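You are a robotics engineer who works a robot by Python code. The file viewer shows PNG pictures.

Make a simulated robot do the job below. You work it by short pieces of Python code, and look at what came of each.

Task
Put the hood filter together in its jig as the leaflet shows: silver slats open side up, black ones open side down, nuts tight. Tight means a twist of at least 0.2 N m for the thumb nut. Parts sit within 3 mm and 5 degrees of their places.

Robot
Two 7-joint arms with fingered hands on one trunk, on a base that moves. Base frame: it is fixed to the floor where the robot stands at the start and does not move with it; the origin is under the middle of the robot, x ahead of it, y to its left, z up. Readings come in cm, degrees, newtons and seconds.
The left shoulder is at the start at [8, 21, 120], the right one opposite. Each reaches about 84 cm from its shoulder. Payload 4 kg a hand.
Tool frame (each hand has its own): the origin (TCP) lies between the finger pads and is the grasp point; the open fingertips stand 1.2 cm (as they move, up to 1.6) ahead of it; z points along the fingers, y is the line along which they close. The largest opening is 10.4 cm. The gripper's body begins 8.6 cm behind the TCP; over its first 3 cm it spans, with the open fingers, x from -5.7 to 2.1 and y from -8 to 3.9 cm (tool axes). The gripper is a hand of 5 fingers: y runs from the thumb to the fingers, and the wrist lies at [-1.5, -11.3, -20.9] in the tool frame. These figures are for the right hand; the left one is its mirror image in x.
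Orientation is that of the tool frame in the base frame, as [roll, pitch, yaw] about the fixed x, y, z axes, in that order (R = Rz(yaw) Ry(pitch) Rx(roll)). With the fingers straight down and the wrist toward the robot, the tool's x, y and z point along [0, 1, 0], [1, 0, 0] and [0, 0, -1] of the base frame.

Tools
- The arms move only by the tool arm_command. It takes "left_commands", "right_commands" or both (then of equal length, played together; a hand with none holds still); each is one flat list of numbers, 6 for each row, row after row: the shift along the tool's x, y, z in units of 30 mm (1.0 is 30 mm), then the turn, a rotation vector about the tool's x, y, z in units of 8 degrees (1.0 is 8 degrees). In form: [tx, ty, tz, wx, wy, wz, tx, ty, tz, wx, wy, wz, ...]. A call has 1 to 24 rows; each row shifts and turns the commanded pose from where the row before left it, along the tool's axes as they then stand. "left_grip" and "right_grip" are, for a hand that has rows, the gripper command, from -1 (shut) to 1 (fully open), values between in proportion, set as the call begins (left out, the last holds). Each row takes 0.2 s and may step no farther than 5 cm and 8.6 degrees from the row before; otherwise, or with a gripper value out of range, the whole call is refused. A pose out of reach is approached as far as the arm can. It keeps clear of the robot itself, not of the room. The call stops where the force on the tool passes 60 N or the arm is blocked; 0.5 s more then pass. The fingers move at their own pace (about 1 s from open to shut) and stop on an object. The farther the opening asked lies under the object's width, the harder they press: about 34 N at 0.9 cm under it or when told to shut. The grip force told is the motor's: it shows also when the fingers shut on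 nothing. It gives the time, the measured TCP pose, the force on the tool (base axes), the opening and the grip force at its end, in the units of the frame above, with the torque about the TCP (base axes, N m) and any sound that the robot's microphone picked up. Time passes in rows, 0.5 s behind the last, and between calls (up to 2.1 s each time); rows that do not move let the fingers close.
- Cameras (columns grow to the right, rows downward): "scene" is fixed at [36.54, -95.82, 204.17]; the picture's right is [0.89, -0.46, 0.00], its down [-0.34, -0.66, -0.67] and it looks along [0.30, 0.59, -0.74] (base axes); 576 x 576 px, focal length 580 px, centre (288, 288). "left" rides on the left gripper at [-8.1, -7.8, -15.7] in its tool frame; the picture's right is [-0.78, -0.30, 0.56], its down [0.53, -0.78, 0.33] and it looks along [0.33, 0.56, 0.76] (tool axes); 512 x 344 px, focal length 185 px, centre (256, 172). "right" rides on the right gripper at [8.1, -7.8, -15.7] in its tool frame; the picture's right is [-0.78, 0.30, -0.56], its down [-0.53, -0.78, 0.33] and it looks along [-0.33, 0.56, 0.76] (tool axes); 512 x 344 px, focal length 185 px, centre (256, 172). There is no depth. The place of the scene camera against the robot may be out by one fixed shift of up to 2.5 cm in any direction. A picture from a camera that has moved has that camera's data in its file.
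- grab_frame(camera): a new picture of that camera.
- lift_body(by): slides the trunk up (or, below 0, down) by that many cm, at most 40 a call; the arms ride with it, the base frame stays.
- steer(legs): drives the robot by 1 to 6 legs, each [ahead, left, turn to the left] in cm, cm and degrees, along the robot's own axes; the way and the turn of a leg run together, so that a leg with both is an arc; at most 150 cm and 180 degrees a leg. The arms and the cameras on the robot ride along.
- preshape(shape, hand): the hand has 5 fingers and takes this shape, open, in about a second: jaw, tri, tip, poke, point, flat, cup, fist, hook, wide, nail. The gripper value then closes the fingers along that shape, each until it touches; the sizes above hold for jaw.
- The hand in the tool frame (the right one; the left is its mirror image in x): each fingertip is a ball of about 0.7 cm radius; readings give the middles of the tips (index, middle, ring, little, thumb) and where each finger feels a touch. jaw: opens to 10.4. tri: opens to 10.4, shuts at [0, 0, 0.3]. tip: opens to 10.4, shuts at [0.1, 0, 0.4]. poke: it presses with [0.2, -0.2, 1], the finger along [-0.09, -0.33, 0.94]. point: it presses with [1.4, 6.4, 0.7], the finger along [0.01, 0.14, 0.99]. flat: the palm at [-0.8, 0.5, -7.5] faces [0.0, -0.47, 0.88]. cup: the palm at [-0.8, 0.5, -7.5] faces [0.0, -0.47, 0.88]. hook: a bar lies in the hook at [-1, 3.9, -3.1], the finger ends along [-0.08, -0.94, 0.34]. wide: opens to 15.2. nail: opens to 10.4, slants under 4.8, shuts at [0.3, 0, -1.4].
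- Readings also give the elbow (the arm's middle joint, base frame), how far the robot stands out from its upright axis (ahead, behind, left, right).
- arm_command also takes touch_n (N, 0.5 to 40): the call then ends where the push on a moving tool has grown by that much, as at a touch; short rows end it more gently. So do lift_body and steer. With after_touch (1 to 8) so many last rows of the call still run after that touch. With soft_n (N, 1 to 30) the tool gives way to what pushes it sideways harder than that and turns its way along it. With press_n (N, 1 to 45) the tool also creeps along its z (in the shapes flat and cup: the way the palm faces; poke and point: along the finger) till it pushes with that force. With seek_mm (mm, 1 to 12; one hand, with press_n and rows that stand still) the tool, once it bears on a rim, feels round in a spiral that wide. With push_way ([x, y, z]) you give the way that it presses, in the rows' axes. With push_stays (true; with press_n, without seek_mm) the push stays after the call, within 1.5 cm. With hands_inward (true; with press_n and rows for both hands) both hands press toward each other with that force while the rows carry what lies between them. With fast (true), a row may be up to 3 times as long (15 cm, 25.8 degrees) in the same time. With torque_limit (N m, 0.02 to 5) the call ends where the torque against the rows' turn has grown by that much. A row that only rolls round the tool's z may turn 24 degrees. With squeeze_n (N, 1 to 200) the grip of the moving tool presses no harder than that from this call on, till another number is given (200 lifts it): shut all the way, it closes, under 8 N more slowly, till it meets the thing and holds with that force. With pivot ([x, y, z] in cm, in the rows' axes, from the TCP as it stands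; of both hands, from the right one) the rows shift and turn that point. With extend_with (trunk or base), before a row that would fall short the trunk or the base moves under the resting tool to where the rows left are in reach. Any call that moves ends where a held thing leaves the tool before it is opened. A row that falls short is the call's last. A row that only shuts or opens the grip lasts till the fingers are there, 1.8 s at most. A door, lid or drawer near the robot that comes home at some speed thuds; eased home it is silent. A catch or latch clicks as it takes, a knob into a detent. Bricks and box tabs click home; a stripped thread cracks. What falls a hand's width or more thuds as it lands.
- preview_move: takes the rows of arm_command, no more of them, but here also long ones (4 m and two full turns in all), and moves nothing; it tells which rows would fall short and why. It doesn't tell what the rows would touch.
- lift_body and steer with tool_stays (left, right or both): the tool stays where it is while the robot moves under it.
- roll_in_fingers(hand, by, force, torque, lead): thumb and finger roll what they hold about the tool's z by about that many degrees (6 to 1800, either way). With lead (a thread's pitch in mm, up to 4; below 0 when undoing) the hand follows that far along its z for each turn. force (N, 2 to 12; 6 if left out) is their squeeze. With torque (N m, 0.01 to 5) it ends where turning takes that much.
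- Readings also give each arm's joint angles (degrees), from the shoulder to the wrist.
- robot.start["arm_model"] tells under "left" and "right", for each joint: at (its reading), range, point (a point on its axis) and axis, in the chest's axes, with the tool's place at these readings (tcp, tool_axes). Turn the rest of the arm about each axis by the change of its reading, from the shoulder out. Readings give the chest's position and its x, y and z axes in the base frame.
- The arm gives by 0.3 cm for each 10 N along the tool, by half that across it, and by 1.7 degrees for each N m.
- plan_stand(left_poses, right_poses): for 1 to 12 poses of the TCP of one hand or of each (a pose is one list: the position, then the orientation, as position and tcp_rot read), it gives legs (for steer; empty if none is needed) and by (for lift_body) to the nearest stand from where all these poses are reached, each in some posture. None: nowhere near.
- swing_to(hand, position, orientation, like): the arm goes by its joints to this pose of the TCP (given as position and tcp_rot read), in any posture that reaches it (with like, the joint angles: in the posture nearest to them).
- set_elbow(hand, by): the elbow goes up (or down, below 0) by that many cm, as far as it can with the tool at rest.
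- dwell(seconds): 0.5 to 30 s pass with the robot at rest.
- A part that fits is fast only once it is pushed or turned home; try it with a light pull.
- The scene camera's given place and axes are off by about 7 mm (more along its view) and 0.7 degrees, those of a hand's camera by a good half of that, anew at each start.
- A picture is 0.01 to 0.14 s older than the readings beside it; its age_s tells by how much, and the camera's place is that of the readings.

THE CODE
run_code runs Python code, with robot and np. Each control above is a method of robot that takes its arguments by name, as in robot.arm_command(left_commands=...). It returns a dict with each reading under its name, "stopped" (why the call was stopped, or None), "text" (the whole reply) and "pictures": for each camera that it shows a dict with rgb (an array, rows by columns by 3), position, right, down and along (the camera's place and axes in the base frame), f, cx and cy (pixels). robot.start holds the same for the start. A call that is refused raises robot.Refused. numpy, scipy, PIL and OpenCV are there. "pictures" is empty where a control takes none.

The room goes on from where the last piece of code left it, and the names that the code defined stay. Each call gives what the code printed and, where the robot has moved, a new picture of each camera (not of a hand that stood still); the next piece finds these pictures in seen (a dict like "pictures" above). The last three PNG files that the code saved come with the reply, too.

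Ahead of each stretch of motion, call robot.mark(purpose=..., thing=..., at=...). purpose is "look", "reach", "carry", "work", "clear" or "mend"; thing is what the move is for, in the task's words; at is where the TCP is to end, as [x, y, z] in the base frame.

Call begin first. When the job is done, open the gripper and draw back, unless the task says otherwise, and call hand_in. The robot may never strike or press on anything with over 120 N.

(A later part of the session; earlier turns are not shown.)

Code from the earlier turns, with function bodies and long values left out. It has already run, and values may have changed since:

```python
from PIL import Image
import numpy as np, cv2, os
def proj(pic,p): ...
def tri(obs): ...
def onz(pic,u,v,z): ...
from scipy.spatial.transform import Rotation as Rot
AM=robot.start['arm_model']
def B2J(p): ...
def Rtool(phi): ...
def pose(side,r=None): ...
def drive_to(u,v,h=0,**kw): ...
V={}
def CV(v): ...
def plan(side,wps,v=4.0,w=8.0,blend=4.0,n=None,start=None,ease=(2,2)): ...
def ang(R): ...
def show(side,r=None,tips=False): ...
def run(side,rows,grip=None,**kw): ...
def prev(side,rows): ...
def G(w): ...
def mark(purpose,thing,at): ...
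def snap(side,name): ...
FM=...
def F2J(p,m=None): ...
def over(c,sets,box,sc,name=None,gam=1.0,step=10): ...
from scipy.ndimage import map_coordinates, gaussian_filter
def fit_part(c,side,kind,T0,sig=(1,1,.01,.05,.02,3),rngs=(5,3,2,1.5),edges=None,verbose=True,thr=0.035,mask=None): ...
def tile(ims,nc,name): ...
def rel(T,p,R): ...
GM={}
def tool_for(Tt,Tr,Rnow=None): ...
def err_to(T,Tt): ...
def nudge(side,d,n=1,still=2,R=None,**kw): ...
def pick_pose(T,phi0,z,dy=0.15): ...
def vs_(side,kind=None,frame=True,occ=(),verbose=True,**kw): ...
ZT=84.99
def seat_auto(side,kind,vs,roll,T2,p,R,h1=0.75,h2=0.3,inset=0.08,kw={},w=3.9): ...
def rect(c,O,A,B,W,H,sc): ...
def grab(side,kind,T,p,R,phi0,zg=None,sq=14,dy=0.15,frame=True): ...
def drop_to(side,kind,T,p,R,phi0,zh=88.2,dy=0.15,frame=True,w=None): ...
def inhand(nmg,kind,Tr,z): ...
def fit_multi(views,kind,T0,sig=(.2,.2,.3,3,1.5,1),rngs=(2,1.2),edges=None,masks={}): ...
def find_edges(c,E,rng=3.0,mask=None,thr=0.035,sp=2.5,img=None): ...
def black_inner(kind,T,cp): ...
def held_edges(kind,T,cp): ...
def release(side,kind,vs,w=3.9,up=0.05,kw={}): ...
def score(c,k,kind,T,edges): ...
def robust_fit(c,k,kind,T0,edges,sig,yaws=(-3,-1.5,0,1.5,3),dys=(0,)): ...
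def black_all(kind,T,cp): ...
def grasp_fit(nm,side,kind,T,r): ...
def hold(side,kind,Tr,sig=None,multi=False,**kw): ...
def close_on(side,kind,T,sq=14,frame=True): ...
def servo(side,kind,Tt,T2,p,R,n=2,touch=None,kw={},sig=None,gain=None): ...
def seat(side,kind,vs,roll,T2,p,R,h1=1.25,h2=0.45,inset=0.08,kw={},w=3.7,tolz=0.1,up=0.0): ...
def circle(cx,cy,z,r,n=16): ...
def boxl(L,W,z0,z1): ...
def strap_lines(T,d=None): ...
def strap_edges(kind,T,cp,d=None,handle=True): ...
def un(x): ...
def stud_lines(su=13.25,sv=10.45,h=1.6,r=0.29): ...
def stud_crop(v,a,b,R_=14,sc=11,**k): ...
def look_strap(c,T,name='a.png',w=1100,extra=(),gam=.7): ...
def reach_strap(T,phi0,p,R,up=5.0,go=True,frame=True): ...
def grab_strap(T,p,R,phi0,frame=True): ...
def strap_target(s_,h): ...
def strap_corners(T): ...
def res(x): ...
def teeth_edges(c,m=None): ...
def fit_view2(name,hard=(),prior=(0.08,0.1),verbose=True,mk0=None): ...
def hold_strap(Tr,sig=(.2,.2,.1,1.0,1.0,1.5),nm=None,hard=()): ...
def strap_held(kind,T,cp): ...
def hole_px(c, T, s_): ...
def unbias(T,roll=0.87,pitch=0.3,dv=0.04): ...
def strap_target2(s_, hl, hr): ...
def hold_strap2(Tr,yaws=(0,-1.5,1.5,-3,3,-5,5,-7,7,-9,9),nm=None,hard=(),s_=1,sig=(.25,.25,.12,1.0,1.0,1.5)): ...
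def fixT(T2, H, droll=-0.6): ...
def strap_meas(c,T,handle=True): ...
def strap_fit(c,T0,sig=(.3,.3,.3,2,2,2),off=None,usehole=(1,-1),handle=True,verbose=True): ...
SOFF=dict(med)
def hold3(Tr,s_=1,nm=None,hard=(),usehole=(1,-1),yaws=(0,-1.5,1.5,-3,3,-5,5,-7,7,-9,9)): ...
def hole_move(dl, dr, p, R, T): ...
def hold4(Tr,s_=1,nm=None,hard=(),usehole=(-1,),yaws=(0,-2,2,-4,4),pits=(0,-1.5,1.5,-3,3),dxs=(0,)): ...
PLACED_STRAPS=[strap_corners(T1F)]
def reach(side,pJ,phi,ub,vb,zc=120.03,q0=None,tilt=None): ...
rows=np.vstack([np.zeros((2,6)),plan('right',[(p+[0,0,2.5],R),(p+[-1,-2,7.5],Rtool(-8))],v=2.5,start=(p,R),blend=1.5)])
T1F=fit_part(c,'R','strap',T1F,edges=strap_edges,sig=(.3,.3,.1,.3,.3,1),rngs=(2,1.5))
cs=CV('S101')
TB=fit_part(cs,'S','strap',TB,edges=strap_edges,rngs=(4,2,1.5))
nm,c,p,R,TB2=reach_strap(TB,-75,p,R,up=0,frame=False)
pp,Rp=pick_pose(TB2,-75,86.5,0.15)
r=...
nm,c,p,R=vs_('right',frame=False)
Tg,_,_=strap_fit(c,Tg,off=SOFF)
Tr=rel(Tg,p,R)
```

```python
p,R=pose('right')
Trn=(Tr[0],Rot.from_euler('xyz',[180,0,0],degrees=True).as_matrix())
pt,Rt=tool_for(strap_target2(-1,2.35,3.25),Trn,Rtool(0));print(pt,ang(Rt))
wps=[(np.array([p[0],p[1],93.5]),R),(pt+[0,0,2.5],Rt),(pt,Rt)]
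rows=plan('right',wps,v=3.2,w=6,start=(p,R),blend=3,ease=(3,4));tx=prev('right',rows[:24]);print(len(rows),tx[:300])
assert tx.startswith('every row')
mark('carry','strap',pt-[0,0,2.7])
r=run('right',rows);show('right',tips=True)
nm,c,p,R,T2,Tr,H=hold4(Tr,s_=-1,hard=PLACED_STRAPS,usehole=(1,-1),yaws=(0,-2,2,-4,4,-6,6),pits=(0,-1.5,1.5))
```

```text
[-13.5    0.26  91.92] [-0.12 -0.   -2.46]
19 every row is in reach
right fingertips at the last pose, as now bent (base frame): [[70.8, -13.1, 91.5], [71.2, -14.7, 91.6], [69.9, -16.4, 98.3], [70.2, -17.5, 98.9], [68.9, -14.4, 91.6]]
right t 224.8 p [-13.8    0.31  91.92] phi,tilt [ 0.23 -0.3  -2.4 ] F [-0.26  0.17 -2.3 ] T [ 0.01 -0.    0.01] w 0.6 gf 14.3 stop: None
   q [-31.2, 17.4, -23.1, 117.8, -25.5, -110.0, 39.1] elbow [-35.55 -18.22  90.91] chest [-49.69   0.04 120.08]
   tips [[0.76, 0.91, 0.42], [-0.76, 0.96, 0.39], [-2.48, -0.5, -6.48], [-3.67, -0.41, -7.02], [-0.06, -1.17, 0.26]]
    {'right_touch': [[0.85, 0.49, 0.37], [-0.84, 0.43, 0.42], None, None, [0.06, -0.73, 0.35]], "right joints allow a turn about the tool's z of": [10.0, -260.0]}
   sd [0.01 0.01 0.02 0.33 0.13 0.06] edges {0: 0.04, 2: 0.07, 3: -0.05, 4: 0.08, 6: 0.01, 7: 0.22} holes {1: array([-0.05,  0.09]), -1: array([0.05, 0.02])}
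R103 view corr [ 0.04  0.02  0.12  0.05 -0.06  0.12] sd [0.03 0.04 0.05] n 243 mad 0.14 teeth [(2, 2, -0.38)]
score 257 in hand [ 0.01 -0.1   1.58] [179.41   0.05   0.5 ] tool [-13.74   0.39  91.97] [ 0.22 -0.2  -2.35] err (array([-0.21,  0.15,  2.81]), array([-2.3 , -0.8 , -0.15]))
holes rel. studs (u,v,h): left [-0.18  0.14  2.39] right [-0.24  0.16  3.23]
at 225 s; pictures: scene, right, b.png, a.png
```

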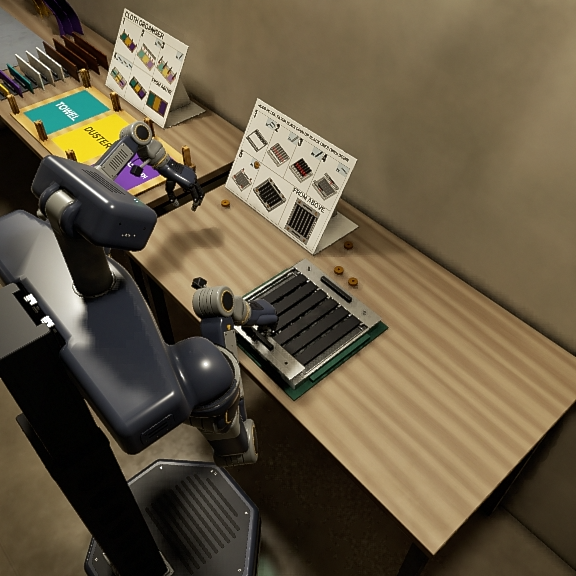

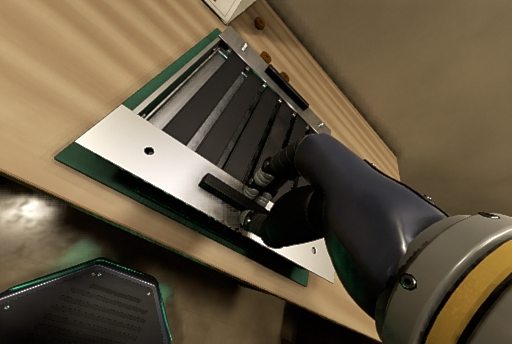

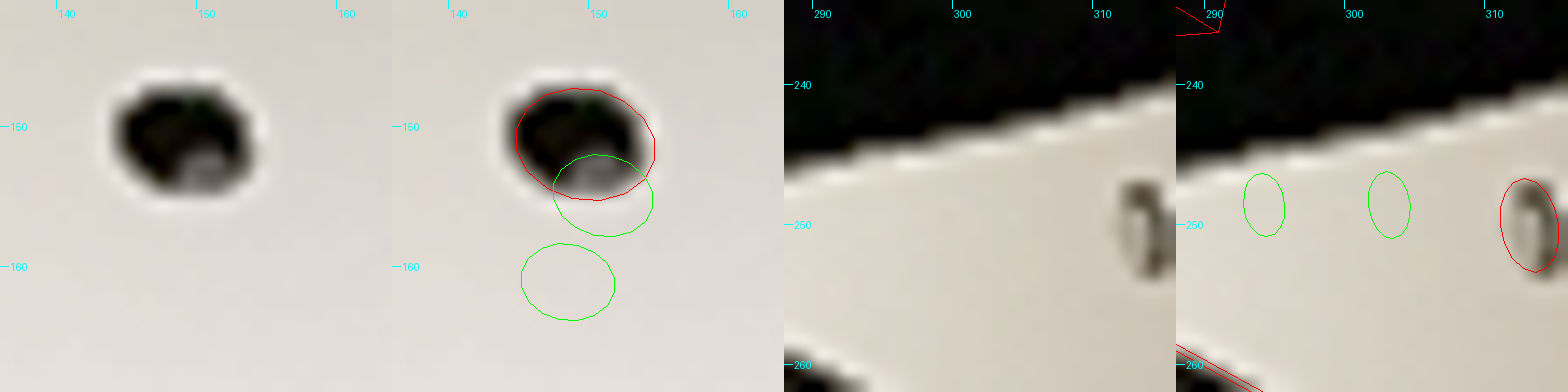

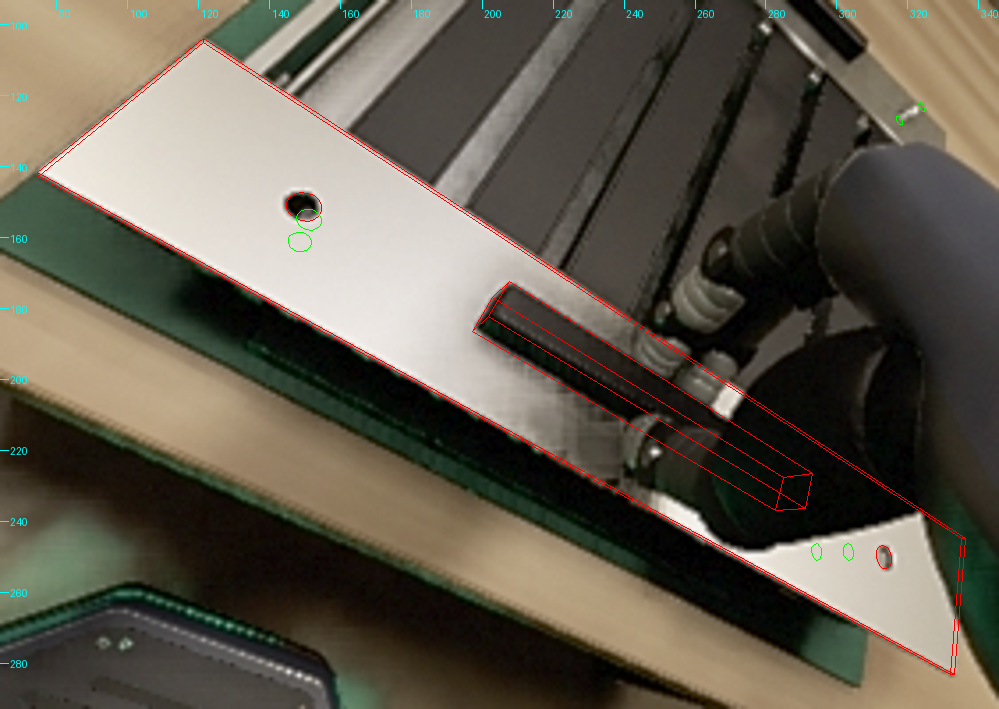

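```python
pa,Ra=hole_move([0.18,-0.16,-0.3],[0.23,-0.16,-0.3],p,R,T2)
pb,Rb=hole_move([0.18,-0.16,-1.25],[0.23,-0.16,-1.25],p,R,T2)
rows=np.vstack([plan('right',[(pa,Ra)],v=0.25,w=0.6,start=(p,R),ease=(0,0)),plan('right',[(pb,Rb)],v=0.25,start=(pa,Ra),ease=(1,1))]);print(len(rows))
mark('carry','strap',pb-[0,0,1.5])
r=run('right',np.vstack([rows,np.zeros((2,6))]),touch_n=4);show('right',tips=True)
nm,c,p,R,T2,Tr,H=hold4(Tr,s_=-1,hard=PLACED_STRAPS,usehole=(),yaws=(0,-2,2),pits=(0,-1.5,1.5,-3,3))
```

```text
7
right t 226.7 p [-13.45  -0.    90.66] phi,tilt [ 0.23 -0.3  -2.4 ] F [ 0.55 -1.07 -1.6 ] T [-0.04  0.    0.  ] w 0.6 gf 13.8 stop: None
   q [-30.5, 15.2, -22.9, 117.1, -25.7, -106.9, 39.4] elbow [-36.56 -19.25  90.47] chest [-49.69   0.03 120.08]
   tips [[0.76, 0.91, 0.42], [-0.76, 0.96, 0.39], [-2.48, -0.5, -6.48], [-3.67, -0.41, -7.02], [-0.06, -1.17, 0.26]]
    {'left_mean force': [-0.22, 0.06, 0.1], 'right_mean force': [0.08, 0.28, -1.78], 'right_touch': [[0.73, 0.48, 0.32], [-0.76, 0.53, 0.47], None, None, [0.01, -0.71, 0.3]], "right joints allow a turn about the tool's z of": [20.0, -260.0]}
   sd [0.02 0.02 0.06 0.36 0.36 0.13] edges {0: 0.02, 2: 0.01, 3: 0.0, 4: -0.02, 6: 0.02, 7: 0.01} holes {}
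R104 view corr [ 0.04  0.    0.06  0.14  0.03 -0.03] sd [0.03 0.04 0.04] n 290 mad 0.24 teeth [(2, 3, -0.82)]
score 263 in hand [ 0.03 -0.15  1.46] [179.49  -0.55   0.7 ] tool [-13.49   0.19  90.8 ] [ 0.14 -0.27 -2.33] err (array([-0.01, -0.01,  1.76]), array([-2.88, -0.79, -0.43]))
holes rel. studs (u,v,h): left [ 0.07 -0.03  1.23] right [-0.09 -0.    2.28]
at 227 s; pictures: scene, right, b.png, a.png
```

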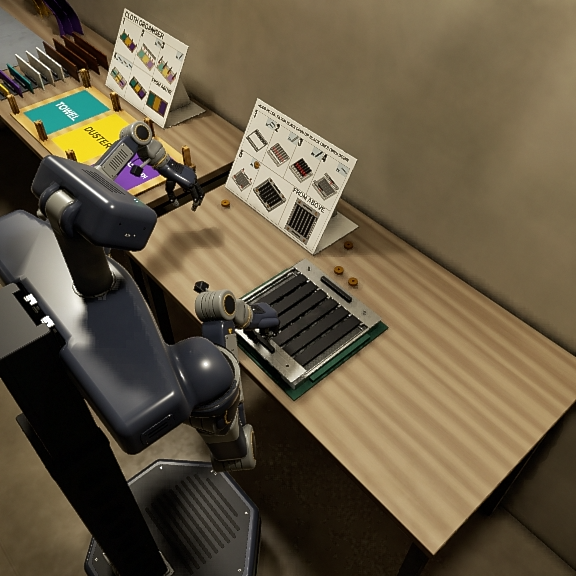

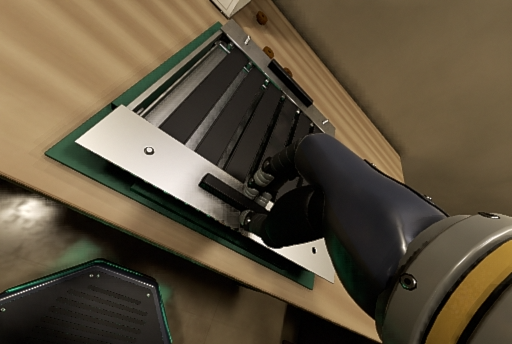

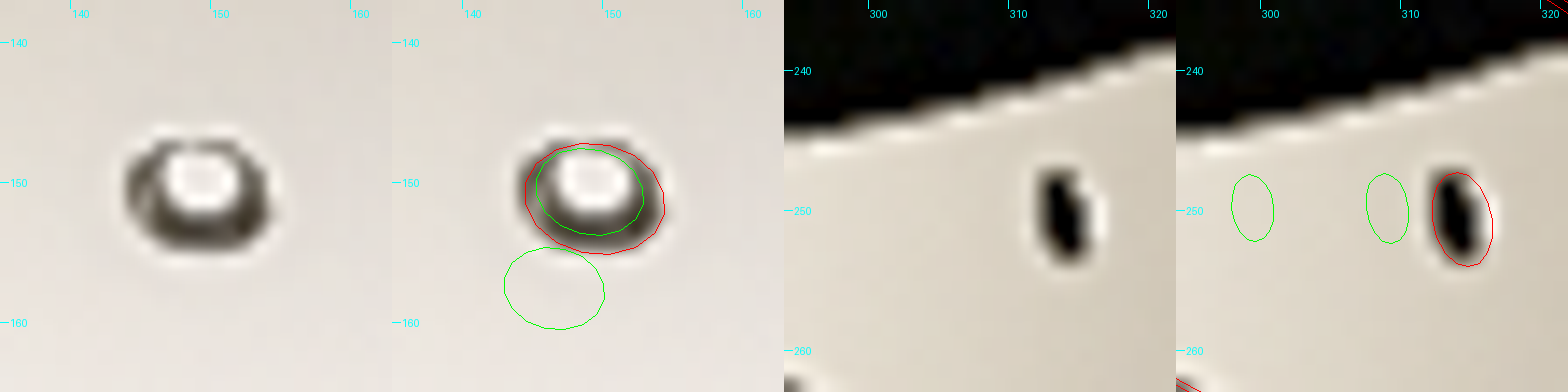

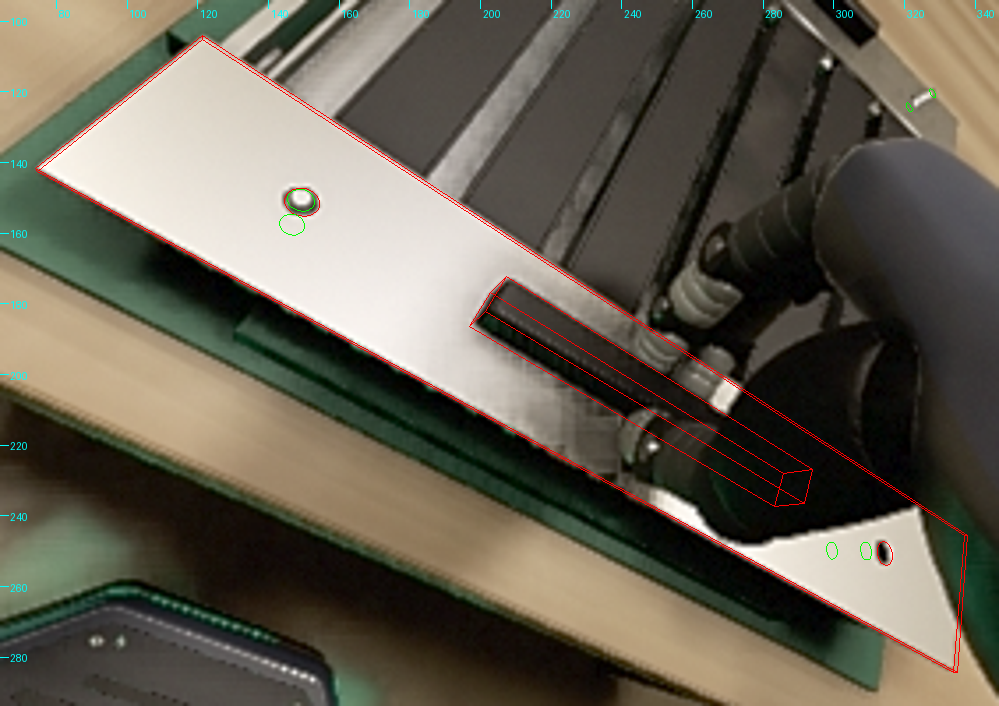

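```python
pa,Ra=hole_move([-0.03,0.0,-0.2],[0.05,0.0,-0.35],p,R,T2)
pm,Rm_=hole_move([-0.03,0.0,-0.55],[0.05,0.0,-1.15],p,R,T2)
pb,Rb=hole_move([-0.03,0.0,-1.2],[0.05,0.0,-2.1],p,R,T2)
rows=plan('right',[(pa,Ra),(pm,Rm_),(pb,Rb)],v=0.25,w=0.6,start=(p,R),blend=0.1,ease=(1,2));print(len(rows),pb,ang(Rb))
r=run('right',np.vstack([rows,np.zeros((2,6))]),touch_n=4);show('right',tips=True)
nm,c,p,R,T2,Tr,H=hold4(Tr,s_=-1,hard=PLACED_STRAPS,usehole=(),yaws=(0,-2,2),pits=(0,-1.5,1.5,-3,3,-5,5))
```

```text
8 [-13.48   0.13  89.15] [ 0.35 -0.28  0.13]
right t 229.1 p [-13.44   0.13  89.33] phi,tilt [ 0.42 -0.1   0.3 ] F [ 0.59  0.67 -0.8 ] T [ 0.01 -0.   -0.02] w 0.5 gf 14.3 stop: stopped in row 9 (right hand): the force on the tool changed by as much as was asked; the commanded pose now lies on the row's line, as far along as the tool got
   q [-29.2, 11.2, -22.1, 117.6, -24.0, -101.5, 40.4] elbow [-38.51 -19.98  89.98] chest [-49.7    0.02 120.08]
   tips [[0.87, 0.91, 0.33], [-0.76, 0.96, 0.39], [-2.49, -0.41, -6.62], [-3.68, -0.51, -7.09], [-0.06, -1.17, 0.26]]
    {'right_touch': [[0.83, 0.5, 0.44], [-0.87, 0.5, 0.37], None, None, [0.05, -0.65, 0.25]], "right joints allow a turn about the tool's z of": [30.0, -260.0], 'stopped in row 9 (right hand)': "the force on the tool changed by as much as was asked; the commanded pose now lies on the row's line, as far along as the tool got"}
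   sd [0.02 0.02 0.06 0.36 0.35 0.12] edges {0: 0.02, 2: 0.02, 3: -0.01, 4: -0.01, 6: -0.03, 7: 0.06} holes {}
R105 view corr [ 0.05 -0.02  0.02 -0.    0.04  0.07] sd [0.03 0.04 0.04] n 299 mad 0.09 teeth [(2, 6, -0.16)]
score 272 in hand [ 0.05 -0.16  1.48] [179.47  -0.64   0.72] tool [-13.51   0.2   89.32] [ 0.52 -0.1   0.45] err (array([-0.05,  0.08,  0.25]), array([-0.19, -0.62, -0.08]))
holes rel. studs (u,v,h): left [-0.03  0.08  0.22] right [-0.06  0.08  0.29]
at 229 s; pictures: scene, right, b.png, a.png
```

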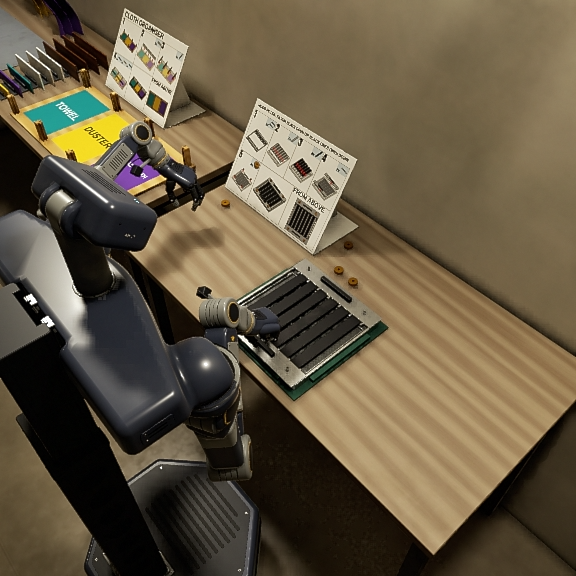

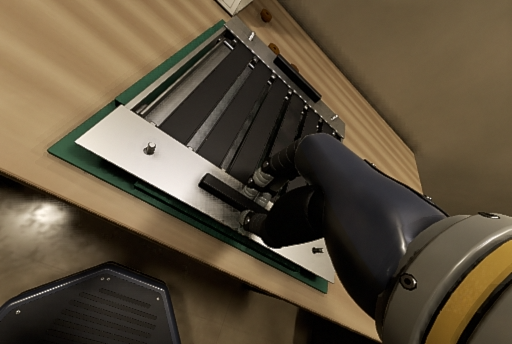

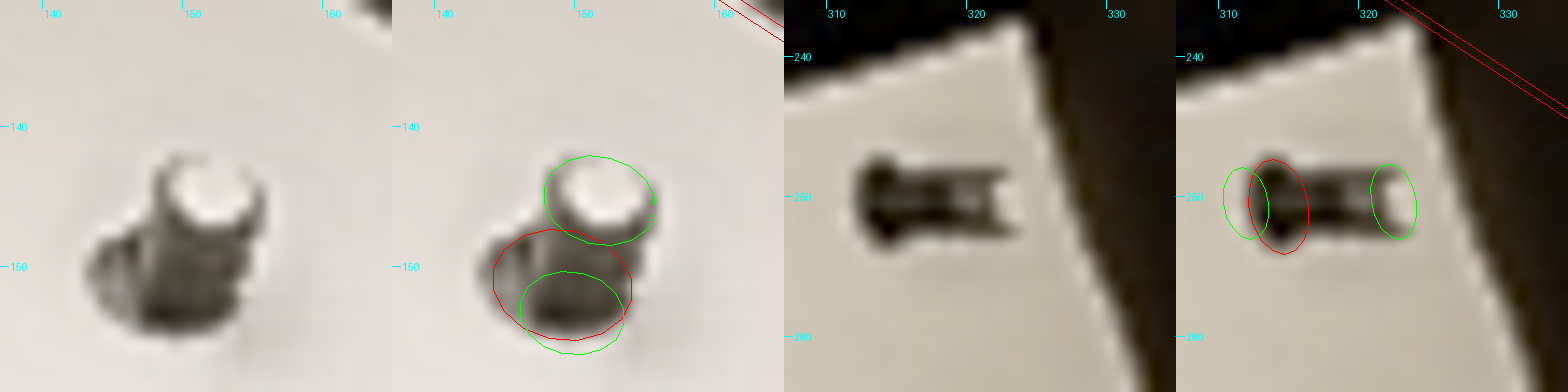

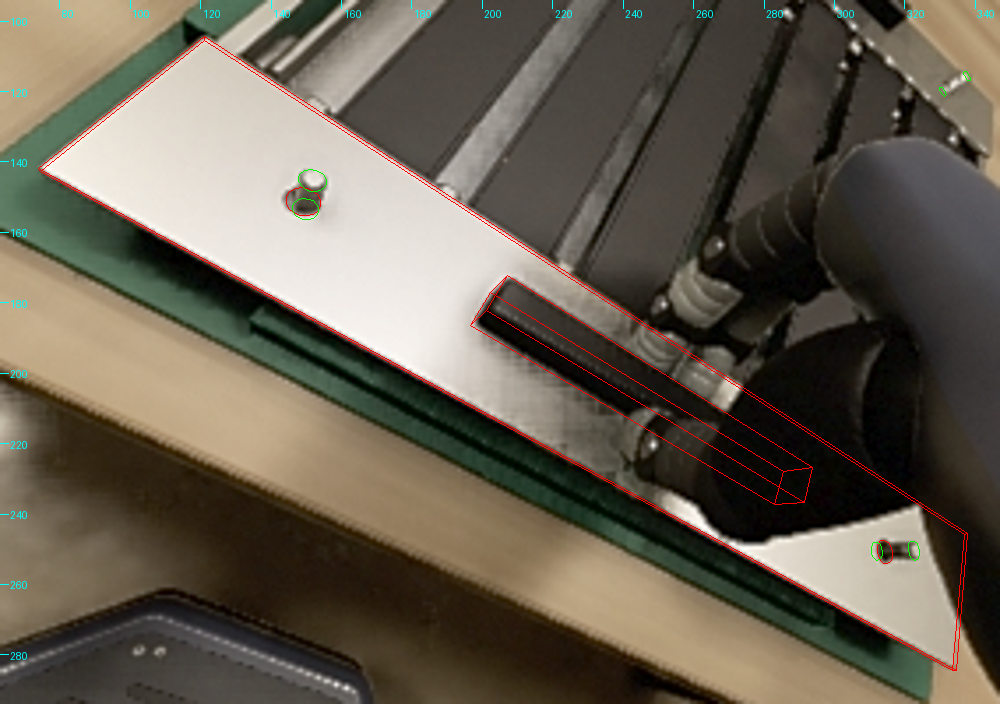

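```python
T2F=T2;PLACED_STRAPS.append(strap_corners(T2F))
NU={1:np.array([20.5,6.4]),2:np.array([20.3,0.7]),3:np.array([30.3,12.3]),4:np.array([14.8,51.8])}
def nut_lines(P,D=2.9,Hn=1.2,Rm=None,hr=.3):
    Ls=np.concatenate([circle(0,0,0,D/2,32),circle(0,0,Hn,D/2,32),circle(0,0,Hn,hr)])
    return (Ls if Rm is None else Ls@Rm.T)+P
ims=[]
for n_ in('R89','R91','R99','R100'):
    c_=CV(n_)
    for k in(1,2,3):
        P=np.array([*NU[k],ZT]);q=proj(c_,P+[0,0,.6]).astype(int);b=(q[0]-18,q[1]-18,q[0]+18,q[1]+18)
        if q.min()<18:continue
        ims.append(over(c_,[],b,9,gam=.6));ims.append(over(c_,[(nut_lines(P),(0,0,255))],b,9,gam=.6))
tile(ims,6,'a.png')
```

```text
at 229 s; pictures: a.png
```

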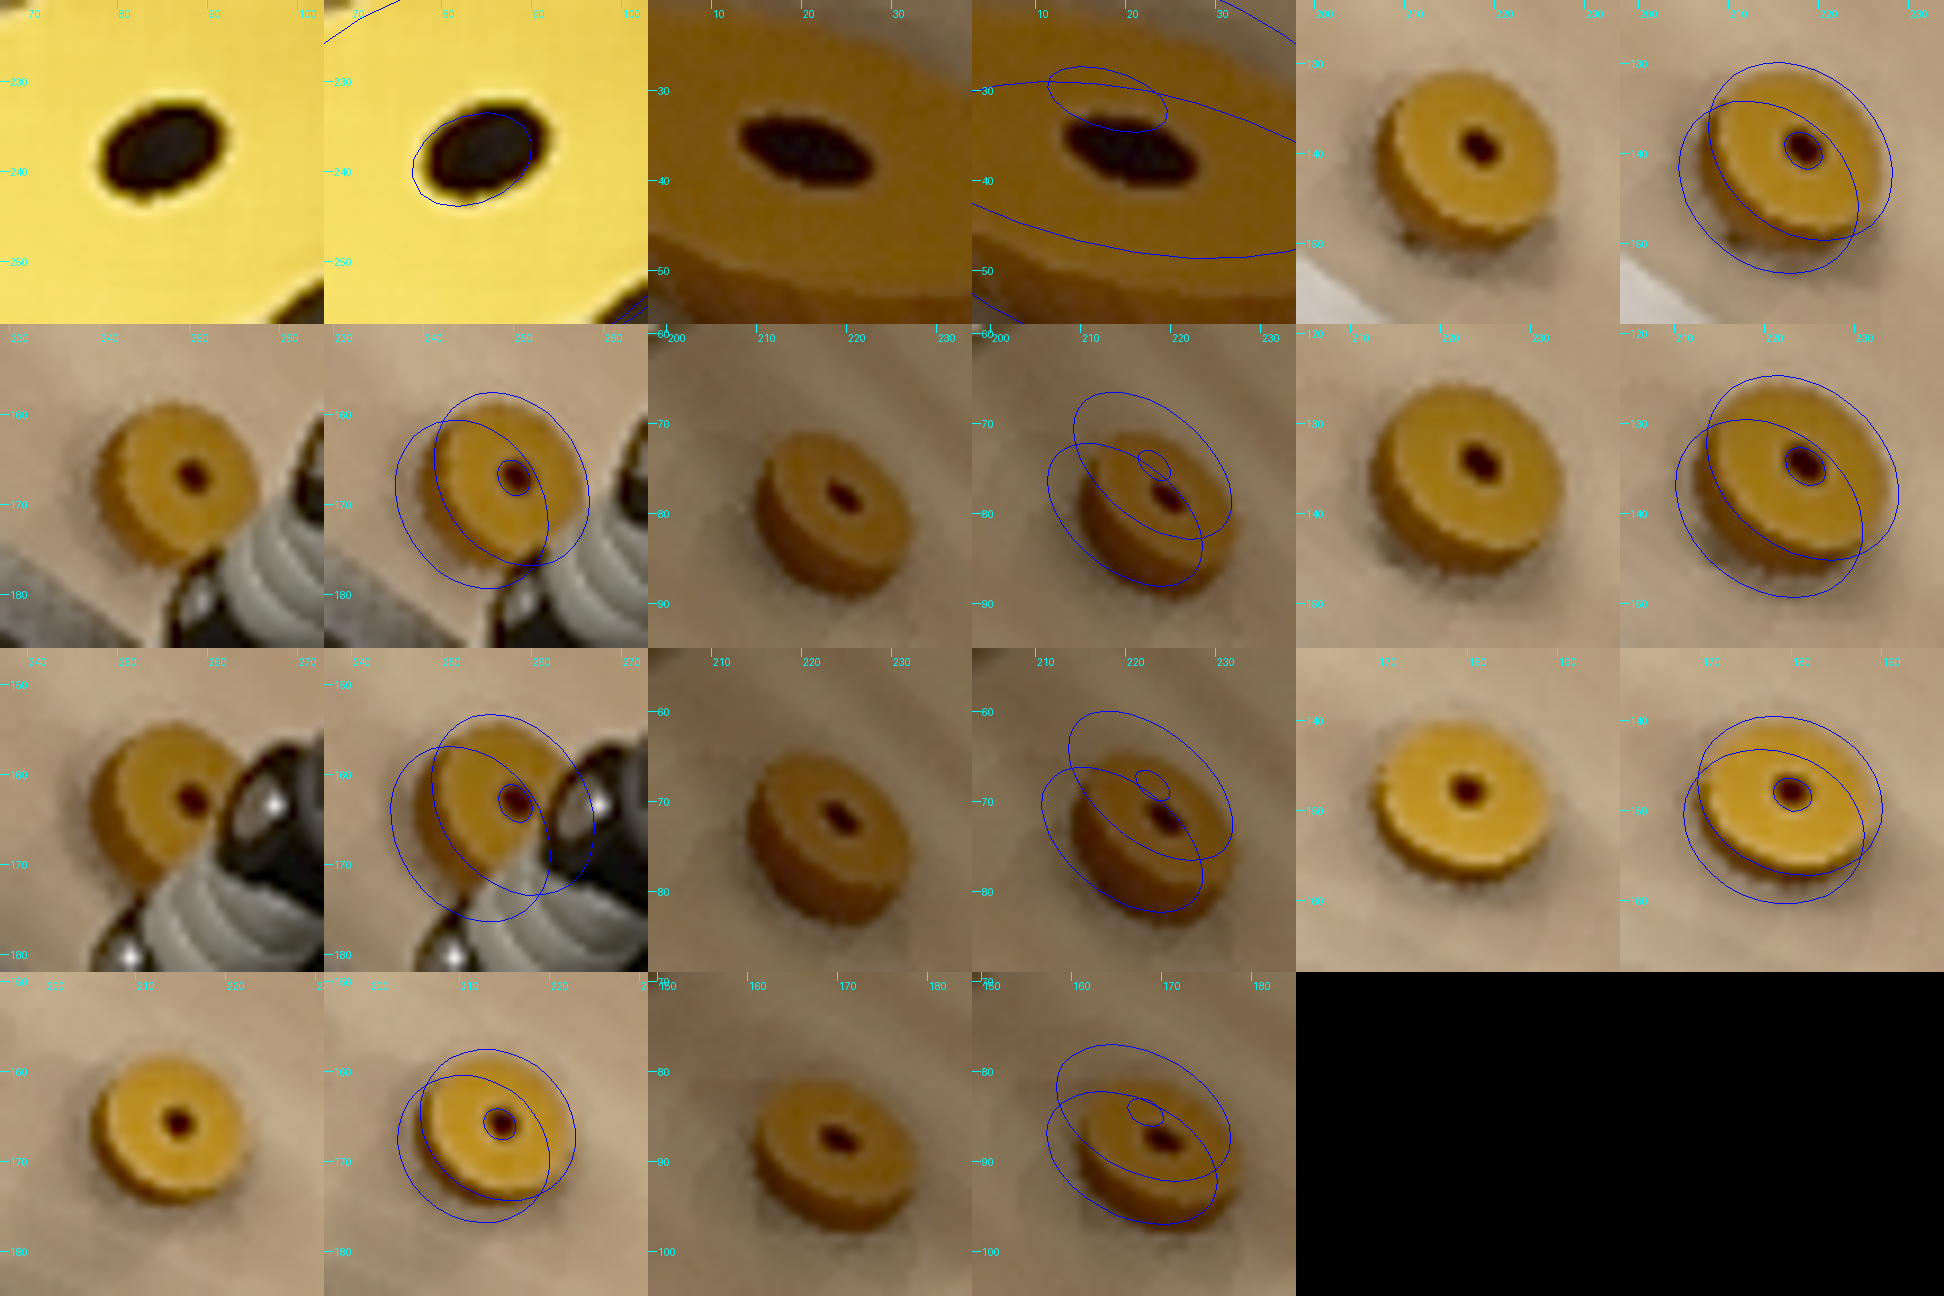

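```python
L_=[]
for n_ in V:
    if n_[0] not in 'LR':continue
    try:c_=CV(n_)
    except Exception:continue
    for k in NU:
        P=np.array([*NU[k],ZT+1]);d=(P-c_['position'])@c_['along']
        if d<2:continue
        q=proj(c_,P)
        if 10<q[0]<500 and 10<q[1]<334:L_.append((round(d,1),n_,k,q.round(0),round(float(np.degrees(np.arccos((c_['position']-P)[2]/np.linalg.norm(c_['position']-P)))))))
for k in NU:print(k,sorted([a for a in L_ if a[2]==k],key=lambda a:a[0])[:8])
Image.fromarray(V['R89']['rgb']).resize((1280,860),Image.BICUBIC).save('a.png')
```

```text
1 [(np.float64(15.4), 'L31', 1, array([447.,  28.]), 49), (np.float64(15.4), 'L32', 1, array([448.,  27.]), 49), (np.float64(16.3), 'L30', 1, array([453.,  54.]), 44), (np.float64(23.5), 'R99', 1, array([224., 136.]), 39), (np.float64(23.8), 'R94', 1, array([207., 140.]), 37), (np.float64(24.1), 'R98', 1, array([222., 138.]), 41), (np.float64(24.4), 'R95', 1, array([213., 141.]), 38), (np.float64(24.6), 'R93', 1, array([217., 141.]), 38)]
2 [(np.float64(11.5), 'R89', 2, array([ 84., 239.]), 8), (np.float64(12.9), 'R19', 2, array([52., 86.]), 38), (np.float64(13.3), 'R88', 2, array([ 90., 239.]), 7), (np.float64(14.9), 'R18', 2, array([ 69., 110.]), 34), (np.float64(24.6), 'R48', 2, array([359., 308.]), 58), (np.float64(24.6), 'R49', 2, array([359., 307.]), 58), (np.float64(24.9), 'R99', 2, array([257., 164.]), 41), (np.float64(25.3), 'R46', 2, array([350., 307.]), 57)]
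3 [(np.float64(13.1), 'R89', 3, array([19., 34.]), 47), (np.float64(14.9), 'R88', 3, array([33., 58.]), 43), (np.float64(22.8), 'L32', 3, array([324.,  39.]), 56), (np.float64(22.9), 'L31', 3, array([324.,  39.]), 56), (np.float64(23.8), 'L30', 3, array([333.,  56.]), 51), (np.float64(26.7), 'R94', 3, array([197.,  68.]), 51), (np.float64(27.6), 'R99', 3, array([223.,  69.]), 54), (np.float64(27.9), 'R95', 3, array([209.,  74.]), 52)]
4 [(np.float64(19.4), 'L66', 4, array([199., 317.]), 49), (np.float64(20.4), 'L65', 4, array([214., 319.]), 46), (np.float64(24.8), 'L72', 4, array([171., 262.]), 56), (np.float64(26.2), 'L71', 4, array([188., 260.]), 52), (np.float64(27.0), 'L32', 4, array([137., 289.]), 63), (np.float64(27.1), 'L31', 4, array([137., 289.]), 63), (np.float64(28.3), 'L30', 4, array([150., 292.]), 60), (np.float64(28.6), 'L76', 4, array([262., 229.]), 33)]
at 229 s; pictures: a.png
```

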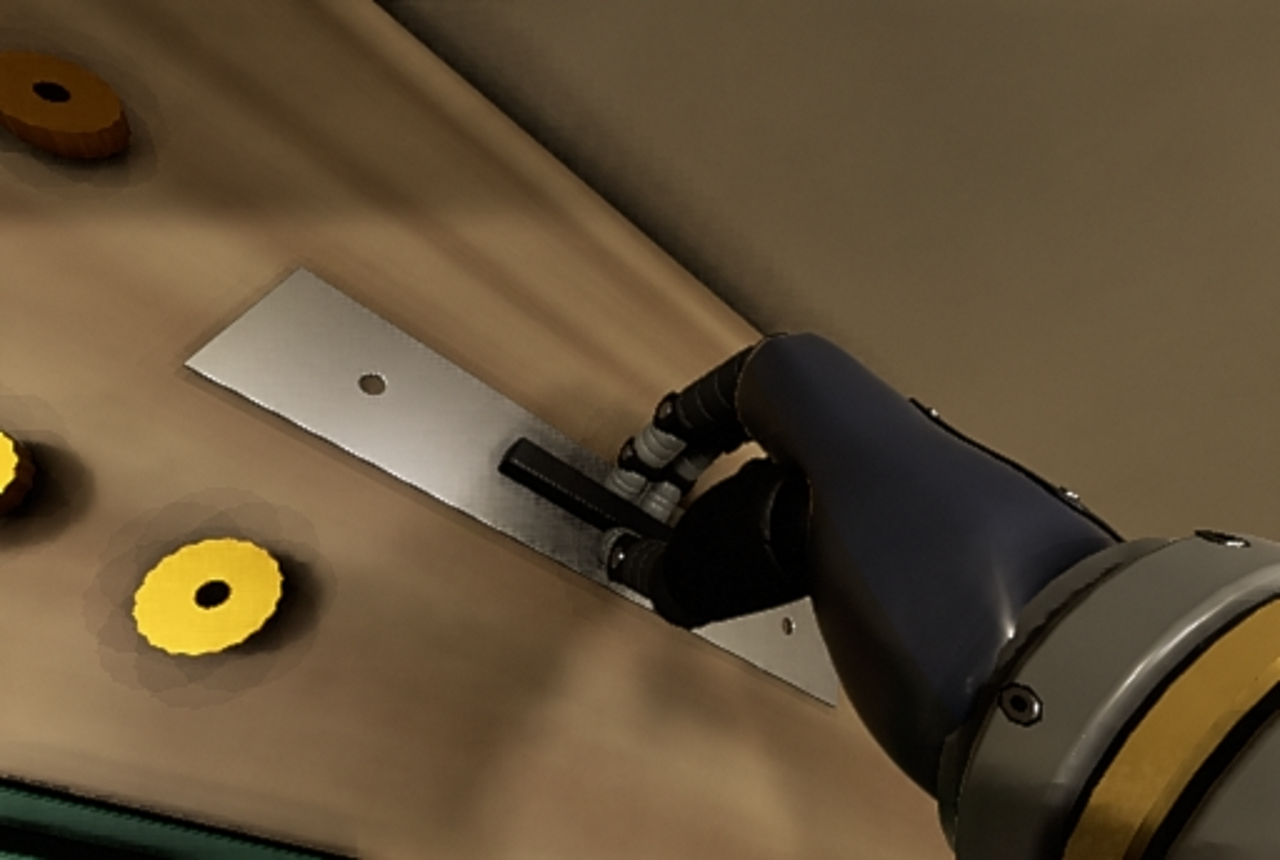

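```python
ims=[]
for n_,k,w in(('L31',1,40),('R19',2,45),('R88',3,33),('L32',3,28),('L66',4,27),('L72',4,24),('R48',2,22),('L32',4,22)):
    c_=CV(n_);P=np.array([*NU[k],ZT]);q=proj(c_,P+[0,0,.6]).astype(int);b=(q[0]-w,q[1]-w,q[0]+w,q[1]+w)
    ims.append(over(c_,[],b,420/(2*w),gam=.5,step=20))
tile(ims,4,'a.png')
obs={k:[] for k in NU}
def spot(c,P,rad=0.55,z=None):
    # centre of the nut's dark hole
    q=proj(c,P);s=c['f']/((P-c['position'])@c['along']);r=max(3,rad*s*1.6);I=c['rgb'].astype(float)[...,0]
    ys,xs=np.mgrid[0:I.shape[0],0:I.shape[1]]+.5
    m=np.hypot(xs-q[0],ys-q[1])<r*1.2;Ig=gaussian_filter(I,max(.6,.12*s));i=np.argmin(np.where(m,Ig,1e9));q=np.array([xs.flat[i],ys.flat[i]])
    for it in range(4):
        d=np.hypot(xs-q[0],ys-q[1]);m=d<0.55*s+1;bg=np.median(I[(d>0.5*s)&(d<0.75*s+1)]);w=np.maximum(bg*0.85-I,0)*m;q=np.array([(w*xs).sum(),(w*ys).sum()])/w.sum()
    return q
for k,ns in{1:['L31','L30','R91','R94','R99','R100'],2:['R89','R88','R19','R18','R91','R100'],3:['R89','R88','L32','L30','R94','R99','R100'],4:['L66','L65','L72','L32','L76']}.items():
    P=np.array([*NU[k],ZT+1.25]) if k!=3 else np.array([30.0,11.8,ZT+1.25])
    o=[(CV(n_),*spot(CV(n_),P)) for n_ in ns];P2,e=tri(o);print(k,P2,e,[onz(c_,a,b,ZT+1.25)[:2] for c_,a,b in o])
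```

```text
1 [20.49  6.43 86.3 ] [array([0.1, 0.1]), array([0.2, 0.7]), array([ 0.1, -0.2]), array([ 0.1, -0.1]), array([ 0.3, -0.2]), array([0., 0.])] [array([20.55,  6.38]), array([20.6 ,  6.34]), array([20.52,  6.42]), array([20.52,  6.42]), array([20.49,  6.44]), array([20.54,  6.44])]
2 [20.31  0.71 86.38] [array([-2.1,  0.5]), array([-1.5,  0.8]), array([2.3, 0.9]), array([0.6, 1. ]), array([ 0.3, -0.5]), array([ 0. , -0.4])] [array([20.38,  0.66]), array([20.39,  0.69]), array([20.35,  0.92]), array([20.42,  0.87]), array([20.33,  0.66]), array([20.32,  0.67])]
3 [29.92 11.81 86.27] [array([-0.1,  0.6]), array([0.2, 1.2]), array([-0.2,  0.3]), array([0.2, 0.5]), array([ 0.1, -0.4]), array([ 0.4, -0.6]), array([ 0.2, -0.2])] [array([29.98, 11.87]), array([30.01, 11.91]), array([29.99, 11.75]), array([30.05, 11.76]), array([29.88, 11.8 ]), array([29.8 , 11.79]), array([29.9 , 11.83])]
code119:13: RuntimeWarning: invalid value encountered in divide
  d=np.hypot(xs-q[0],ys-q[1]);m=d<0.55*s+1;bg=np.median(I[(d>0.5*s)&(d<0.75*s+1)]);w=np.maximum(bg*0.85-I,0)*m;q=np.array([(w*xs).sum(),(w*ys).sum()])/w.sum()
numpy/_core/fromnumeric.py:3860: RuntimeWarning: Mean of empty slice.
  return _methods._mean(a, axis=axis, dtype=dtype,
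numpy/_core/_methods.py:144: RuntimeWarning: invalid value encountered in scalar divide
  ret = ret.dtype.type(ret / rcount)
4 [nan nan nan] [array([nan, nan]), array([nan, nan]), array([nan, nan]), array([nan, nan]), array([nan, nan])] [array([14.63, 50.87]), array([14.56, 50.88]), array([13.78, 52.41]), array([nan, nan]), array([13.9 , 51.78])]
at 229 s; pictures: a.png
```

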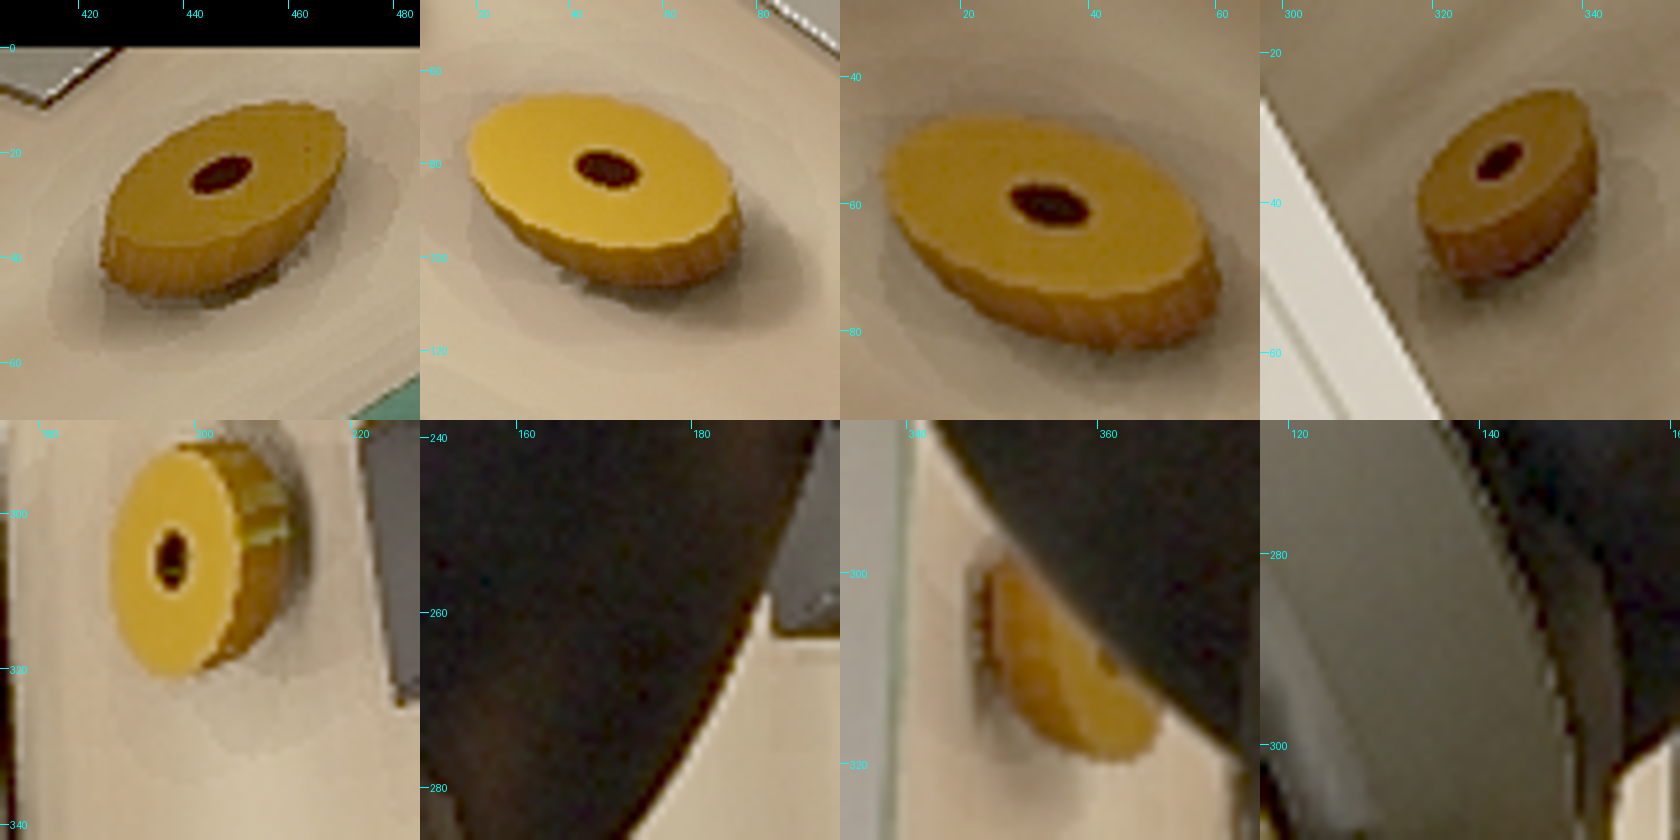

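```python
NU={1:np.array([20.50,6.43]),2:np.array([20.33,0.70]),3:np.array([29.92,11.81]),4:np.array([14.6,50.87])}
ND=dict(D=2.7,H=1.3,t=0.8,hr=.3)
def nut_lines(P,Rm=None):
    # P: centre of the top face
    Ls=np.concatenate([circle(0,0,0,ND['D']/2,32),circle(0,0,-ND['t'],ND['D']/2,32),circle(0,0,0,ND['hr'])])
    return (Ls if Rm is None else Ls@Rm.T)+P
ims=[]
for n_,k,w in(('L31',1,32),('R19',2,40),('R88',3,33),('R89',2,40),('L66',4,22),('L32',3,22)):
    c_=CV(n_);P=np.array([*NU[k],ZT+1.3]);q=spot(c_,P);P=onz(c_,*q,ZT+1.3);q=proj(c_,P-[0,0,.3]).astype(int);b=(q[0]-w,q[1]-w,q[0]+w,q[1]+w)
    ims.append(over(c_,[(nut_lines(P),(0,0,255))],b,500/(2*w),gam=.5,step=20))
tile(ims,3,'a.png')
STUD={(a,b):F2J([a*13.2,b*10.5,FM['H']+1.6]) for a in(1,-1) for b in(1,-1)};print(STUD)
ub=-50
for nm_,side,pJ,phis in(('N2','right',[20.33,.7,86.3],(0,20,40)),('nr','right',STUD[-1,-1]+[0,0,1],(0,20,40,60)),('N4','left',[14.6,50.87,86.3],(0,-20,-40,-60,-90)),('nl','left',STUD[-1,1]+[0,0,1],(20,0,-20,-40,-60))):
    for phi in phis:
        q,e,m,el=reach(side,pJ,phi,ub,0,q0=[0,30,-45,100,0,-90,40] if side=='right' else None);print(nm_,phi,q.round(0),'err %.2f margin %.0f'%(e,m),el)
print(AM['right']['range'],AM['left']['range']);show('left')
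```

```text
{(1, 1): array([12.8 , 10.63, 89.18]), (1, -1): array([ 12.76, -10.37,  89.18]), (-1, 1): array([-13.6 ,  10.68,  89.18]), (-1, -1): array([-13.64, -10.32,  89.18])}
N2 0 [-12.  63. -36.  32.  11. -59.  36.] err 0.00 margin 30 [-16.42 -16.77 105.21]
N2 20 [ -8.  63. -37.  33.  28. -54.   8.] err 0.00 margin 31 [-16.21 -18.86 105.13]
N2 40 [ -7.  67. -36.  24.  47. -53. -25.] err 0.00 margin 22 [-15.24 -19.12 106.93]
nr 0 [ 19.  -0. -47. 131. -16. -97.  21.] err 0.00 margin 16 [-43.99 -21.86  90.07]
nr 20 [ 27.  -1. -44. 131.   2. -94.  -4.] err 0.00 margin 16 [-44.56 -21.24  90.09]
nr 40 [ 37.   4. -45. 128.  22. -97. -23.] err 0.00 margin 18 [-42.51 -22.45  90.04]
nr 60 [ 61.  22. -72. 122.  47. -94. -28.] err 0.00 margin 21 [-38.83 -31.31  92.05]
N4 0 [ 50.  68. -59.  34.  69. -53. -27.] err 0.00 margin 32 [-25.32  43.02 107.68]
N4 -20 [ 42.  74. -48.  10.  79. -61. -65.] err 0.00 margin 8 [-21.26  40.91 110.48]
N4 -40 [  30.   87.  -46.    2.   89.  -73. -101.] err 19.30 margin 0 [-16.35  36.89 116.9 ]
N4 -60 [  22.   90.  -54.    2.   93.  -86. -125.] err 29.04 margin 0 [-14.43  33.65 119.11]
N4 -90 [   7.   91.  -67.    2.   90. -105. -165.] err 42.56 margin 0 [-12.08  26.1  120.06]
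nl 20 [  16.    6.  -55.  127.  -28. -108.   46.] err 0.00 margin 7 [-40.26  23.14  90.09]
nl 0 [  56.   35. -100.  132.    6. -100.   57.] err 0.00 margin 15 [-33.25  36.7   95.81]
nl -20 [  63.   54. -105.  132.   25.  -79.   50.] err 0.00 margin 15 [-31.92  43.71 102.87]
nl -40 [  70.   55. -102.  129.   43.  -68.   21.] err 0.00 margin 18 [-34.52  45.   103.33]
nl -60 [ 70.  55. -96. 122.  63. -67.  -9.] err 0.00 margin 25 [-34.71  44.95 103.18]
[[-107.0, 107.0], [-66.0, 124.0], [-147.0, 147.0], [2.0, 147.0], [-164.0, 164.0], [-115.0, 115.0], [-172.0, 172.0]] [[-107.0, 107.0], [-66.0, 124.0], [-147.0, 147.0], [2.0, 147.0], [-164.0, 164.0], [-115.0, 115.0], [-172.0, 172.0]]
left t 229.1 p [-0.67 49.01 94.85] phi,tilt [-50.08  -0.    -0.2 ] F [-0.7   0.08 -0.1 ] T [0.02 0.03 0.01] w 3.66 gf 0.2 stop: stopped in row 9 (right hand): the force on the tool changed by as much as was asked; the commanded pose now lies on the row's line, as far along as the tool got
   q [72.7, 73.0, -65.9, 54.6, 97.5, -87.2, -71.6] elbow [-34.78  48.37 110.23] chest [-49.7    0.02 120.08]
    {'right_touch': [[0.83, 0.5, 0.44], [-0.87, 0.5, 0.37], None, None, [0.05, -0.65, 0.25]], "right joints allow a turn about the tool's z of": [30.0, -260.0], 'stopped in row 9 (right hand)': "the force on the tool changed by as much as was asked; the commanded pose now lies on the row's line, as far along as the tool got"}
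at 229 s; pictures: a.png
```

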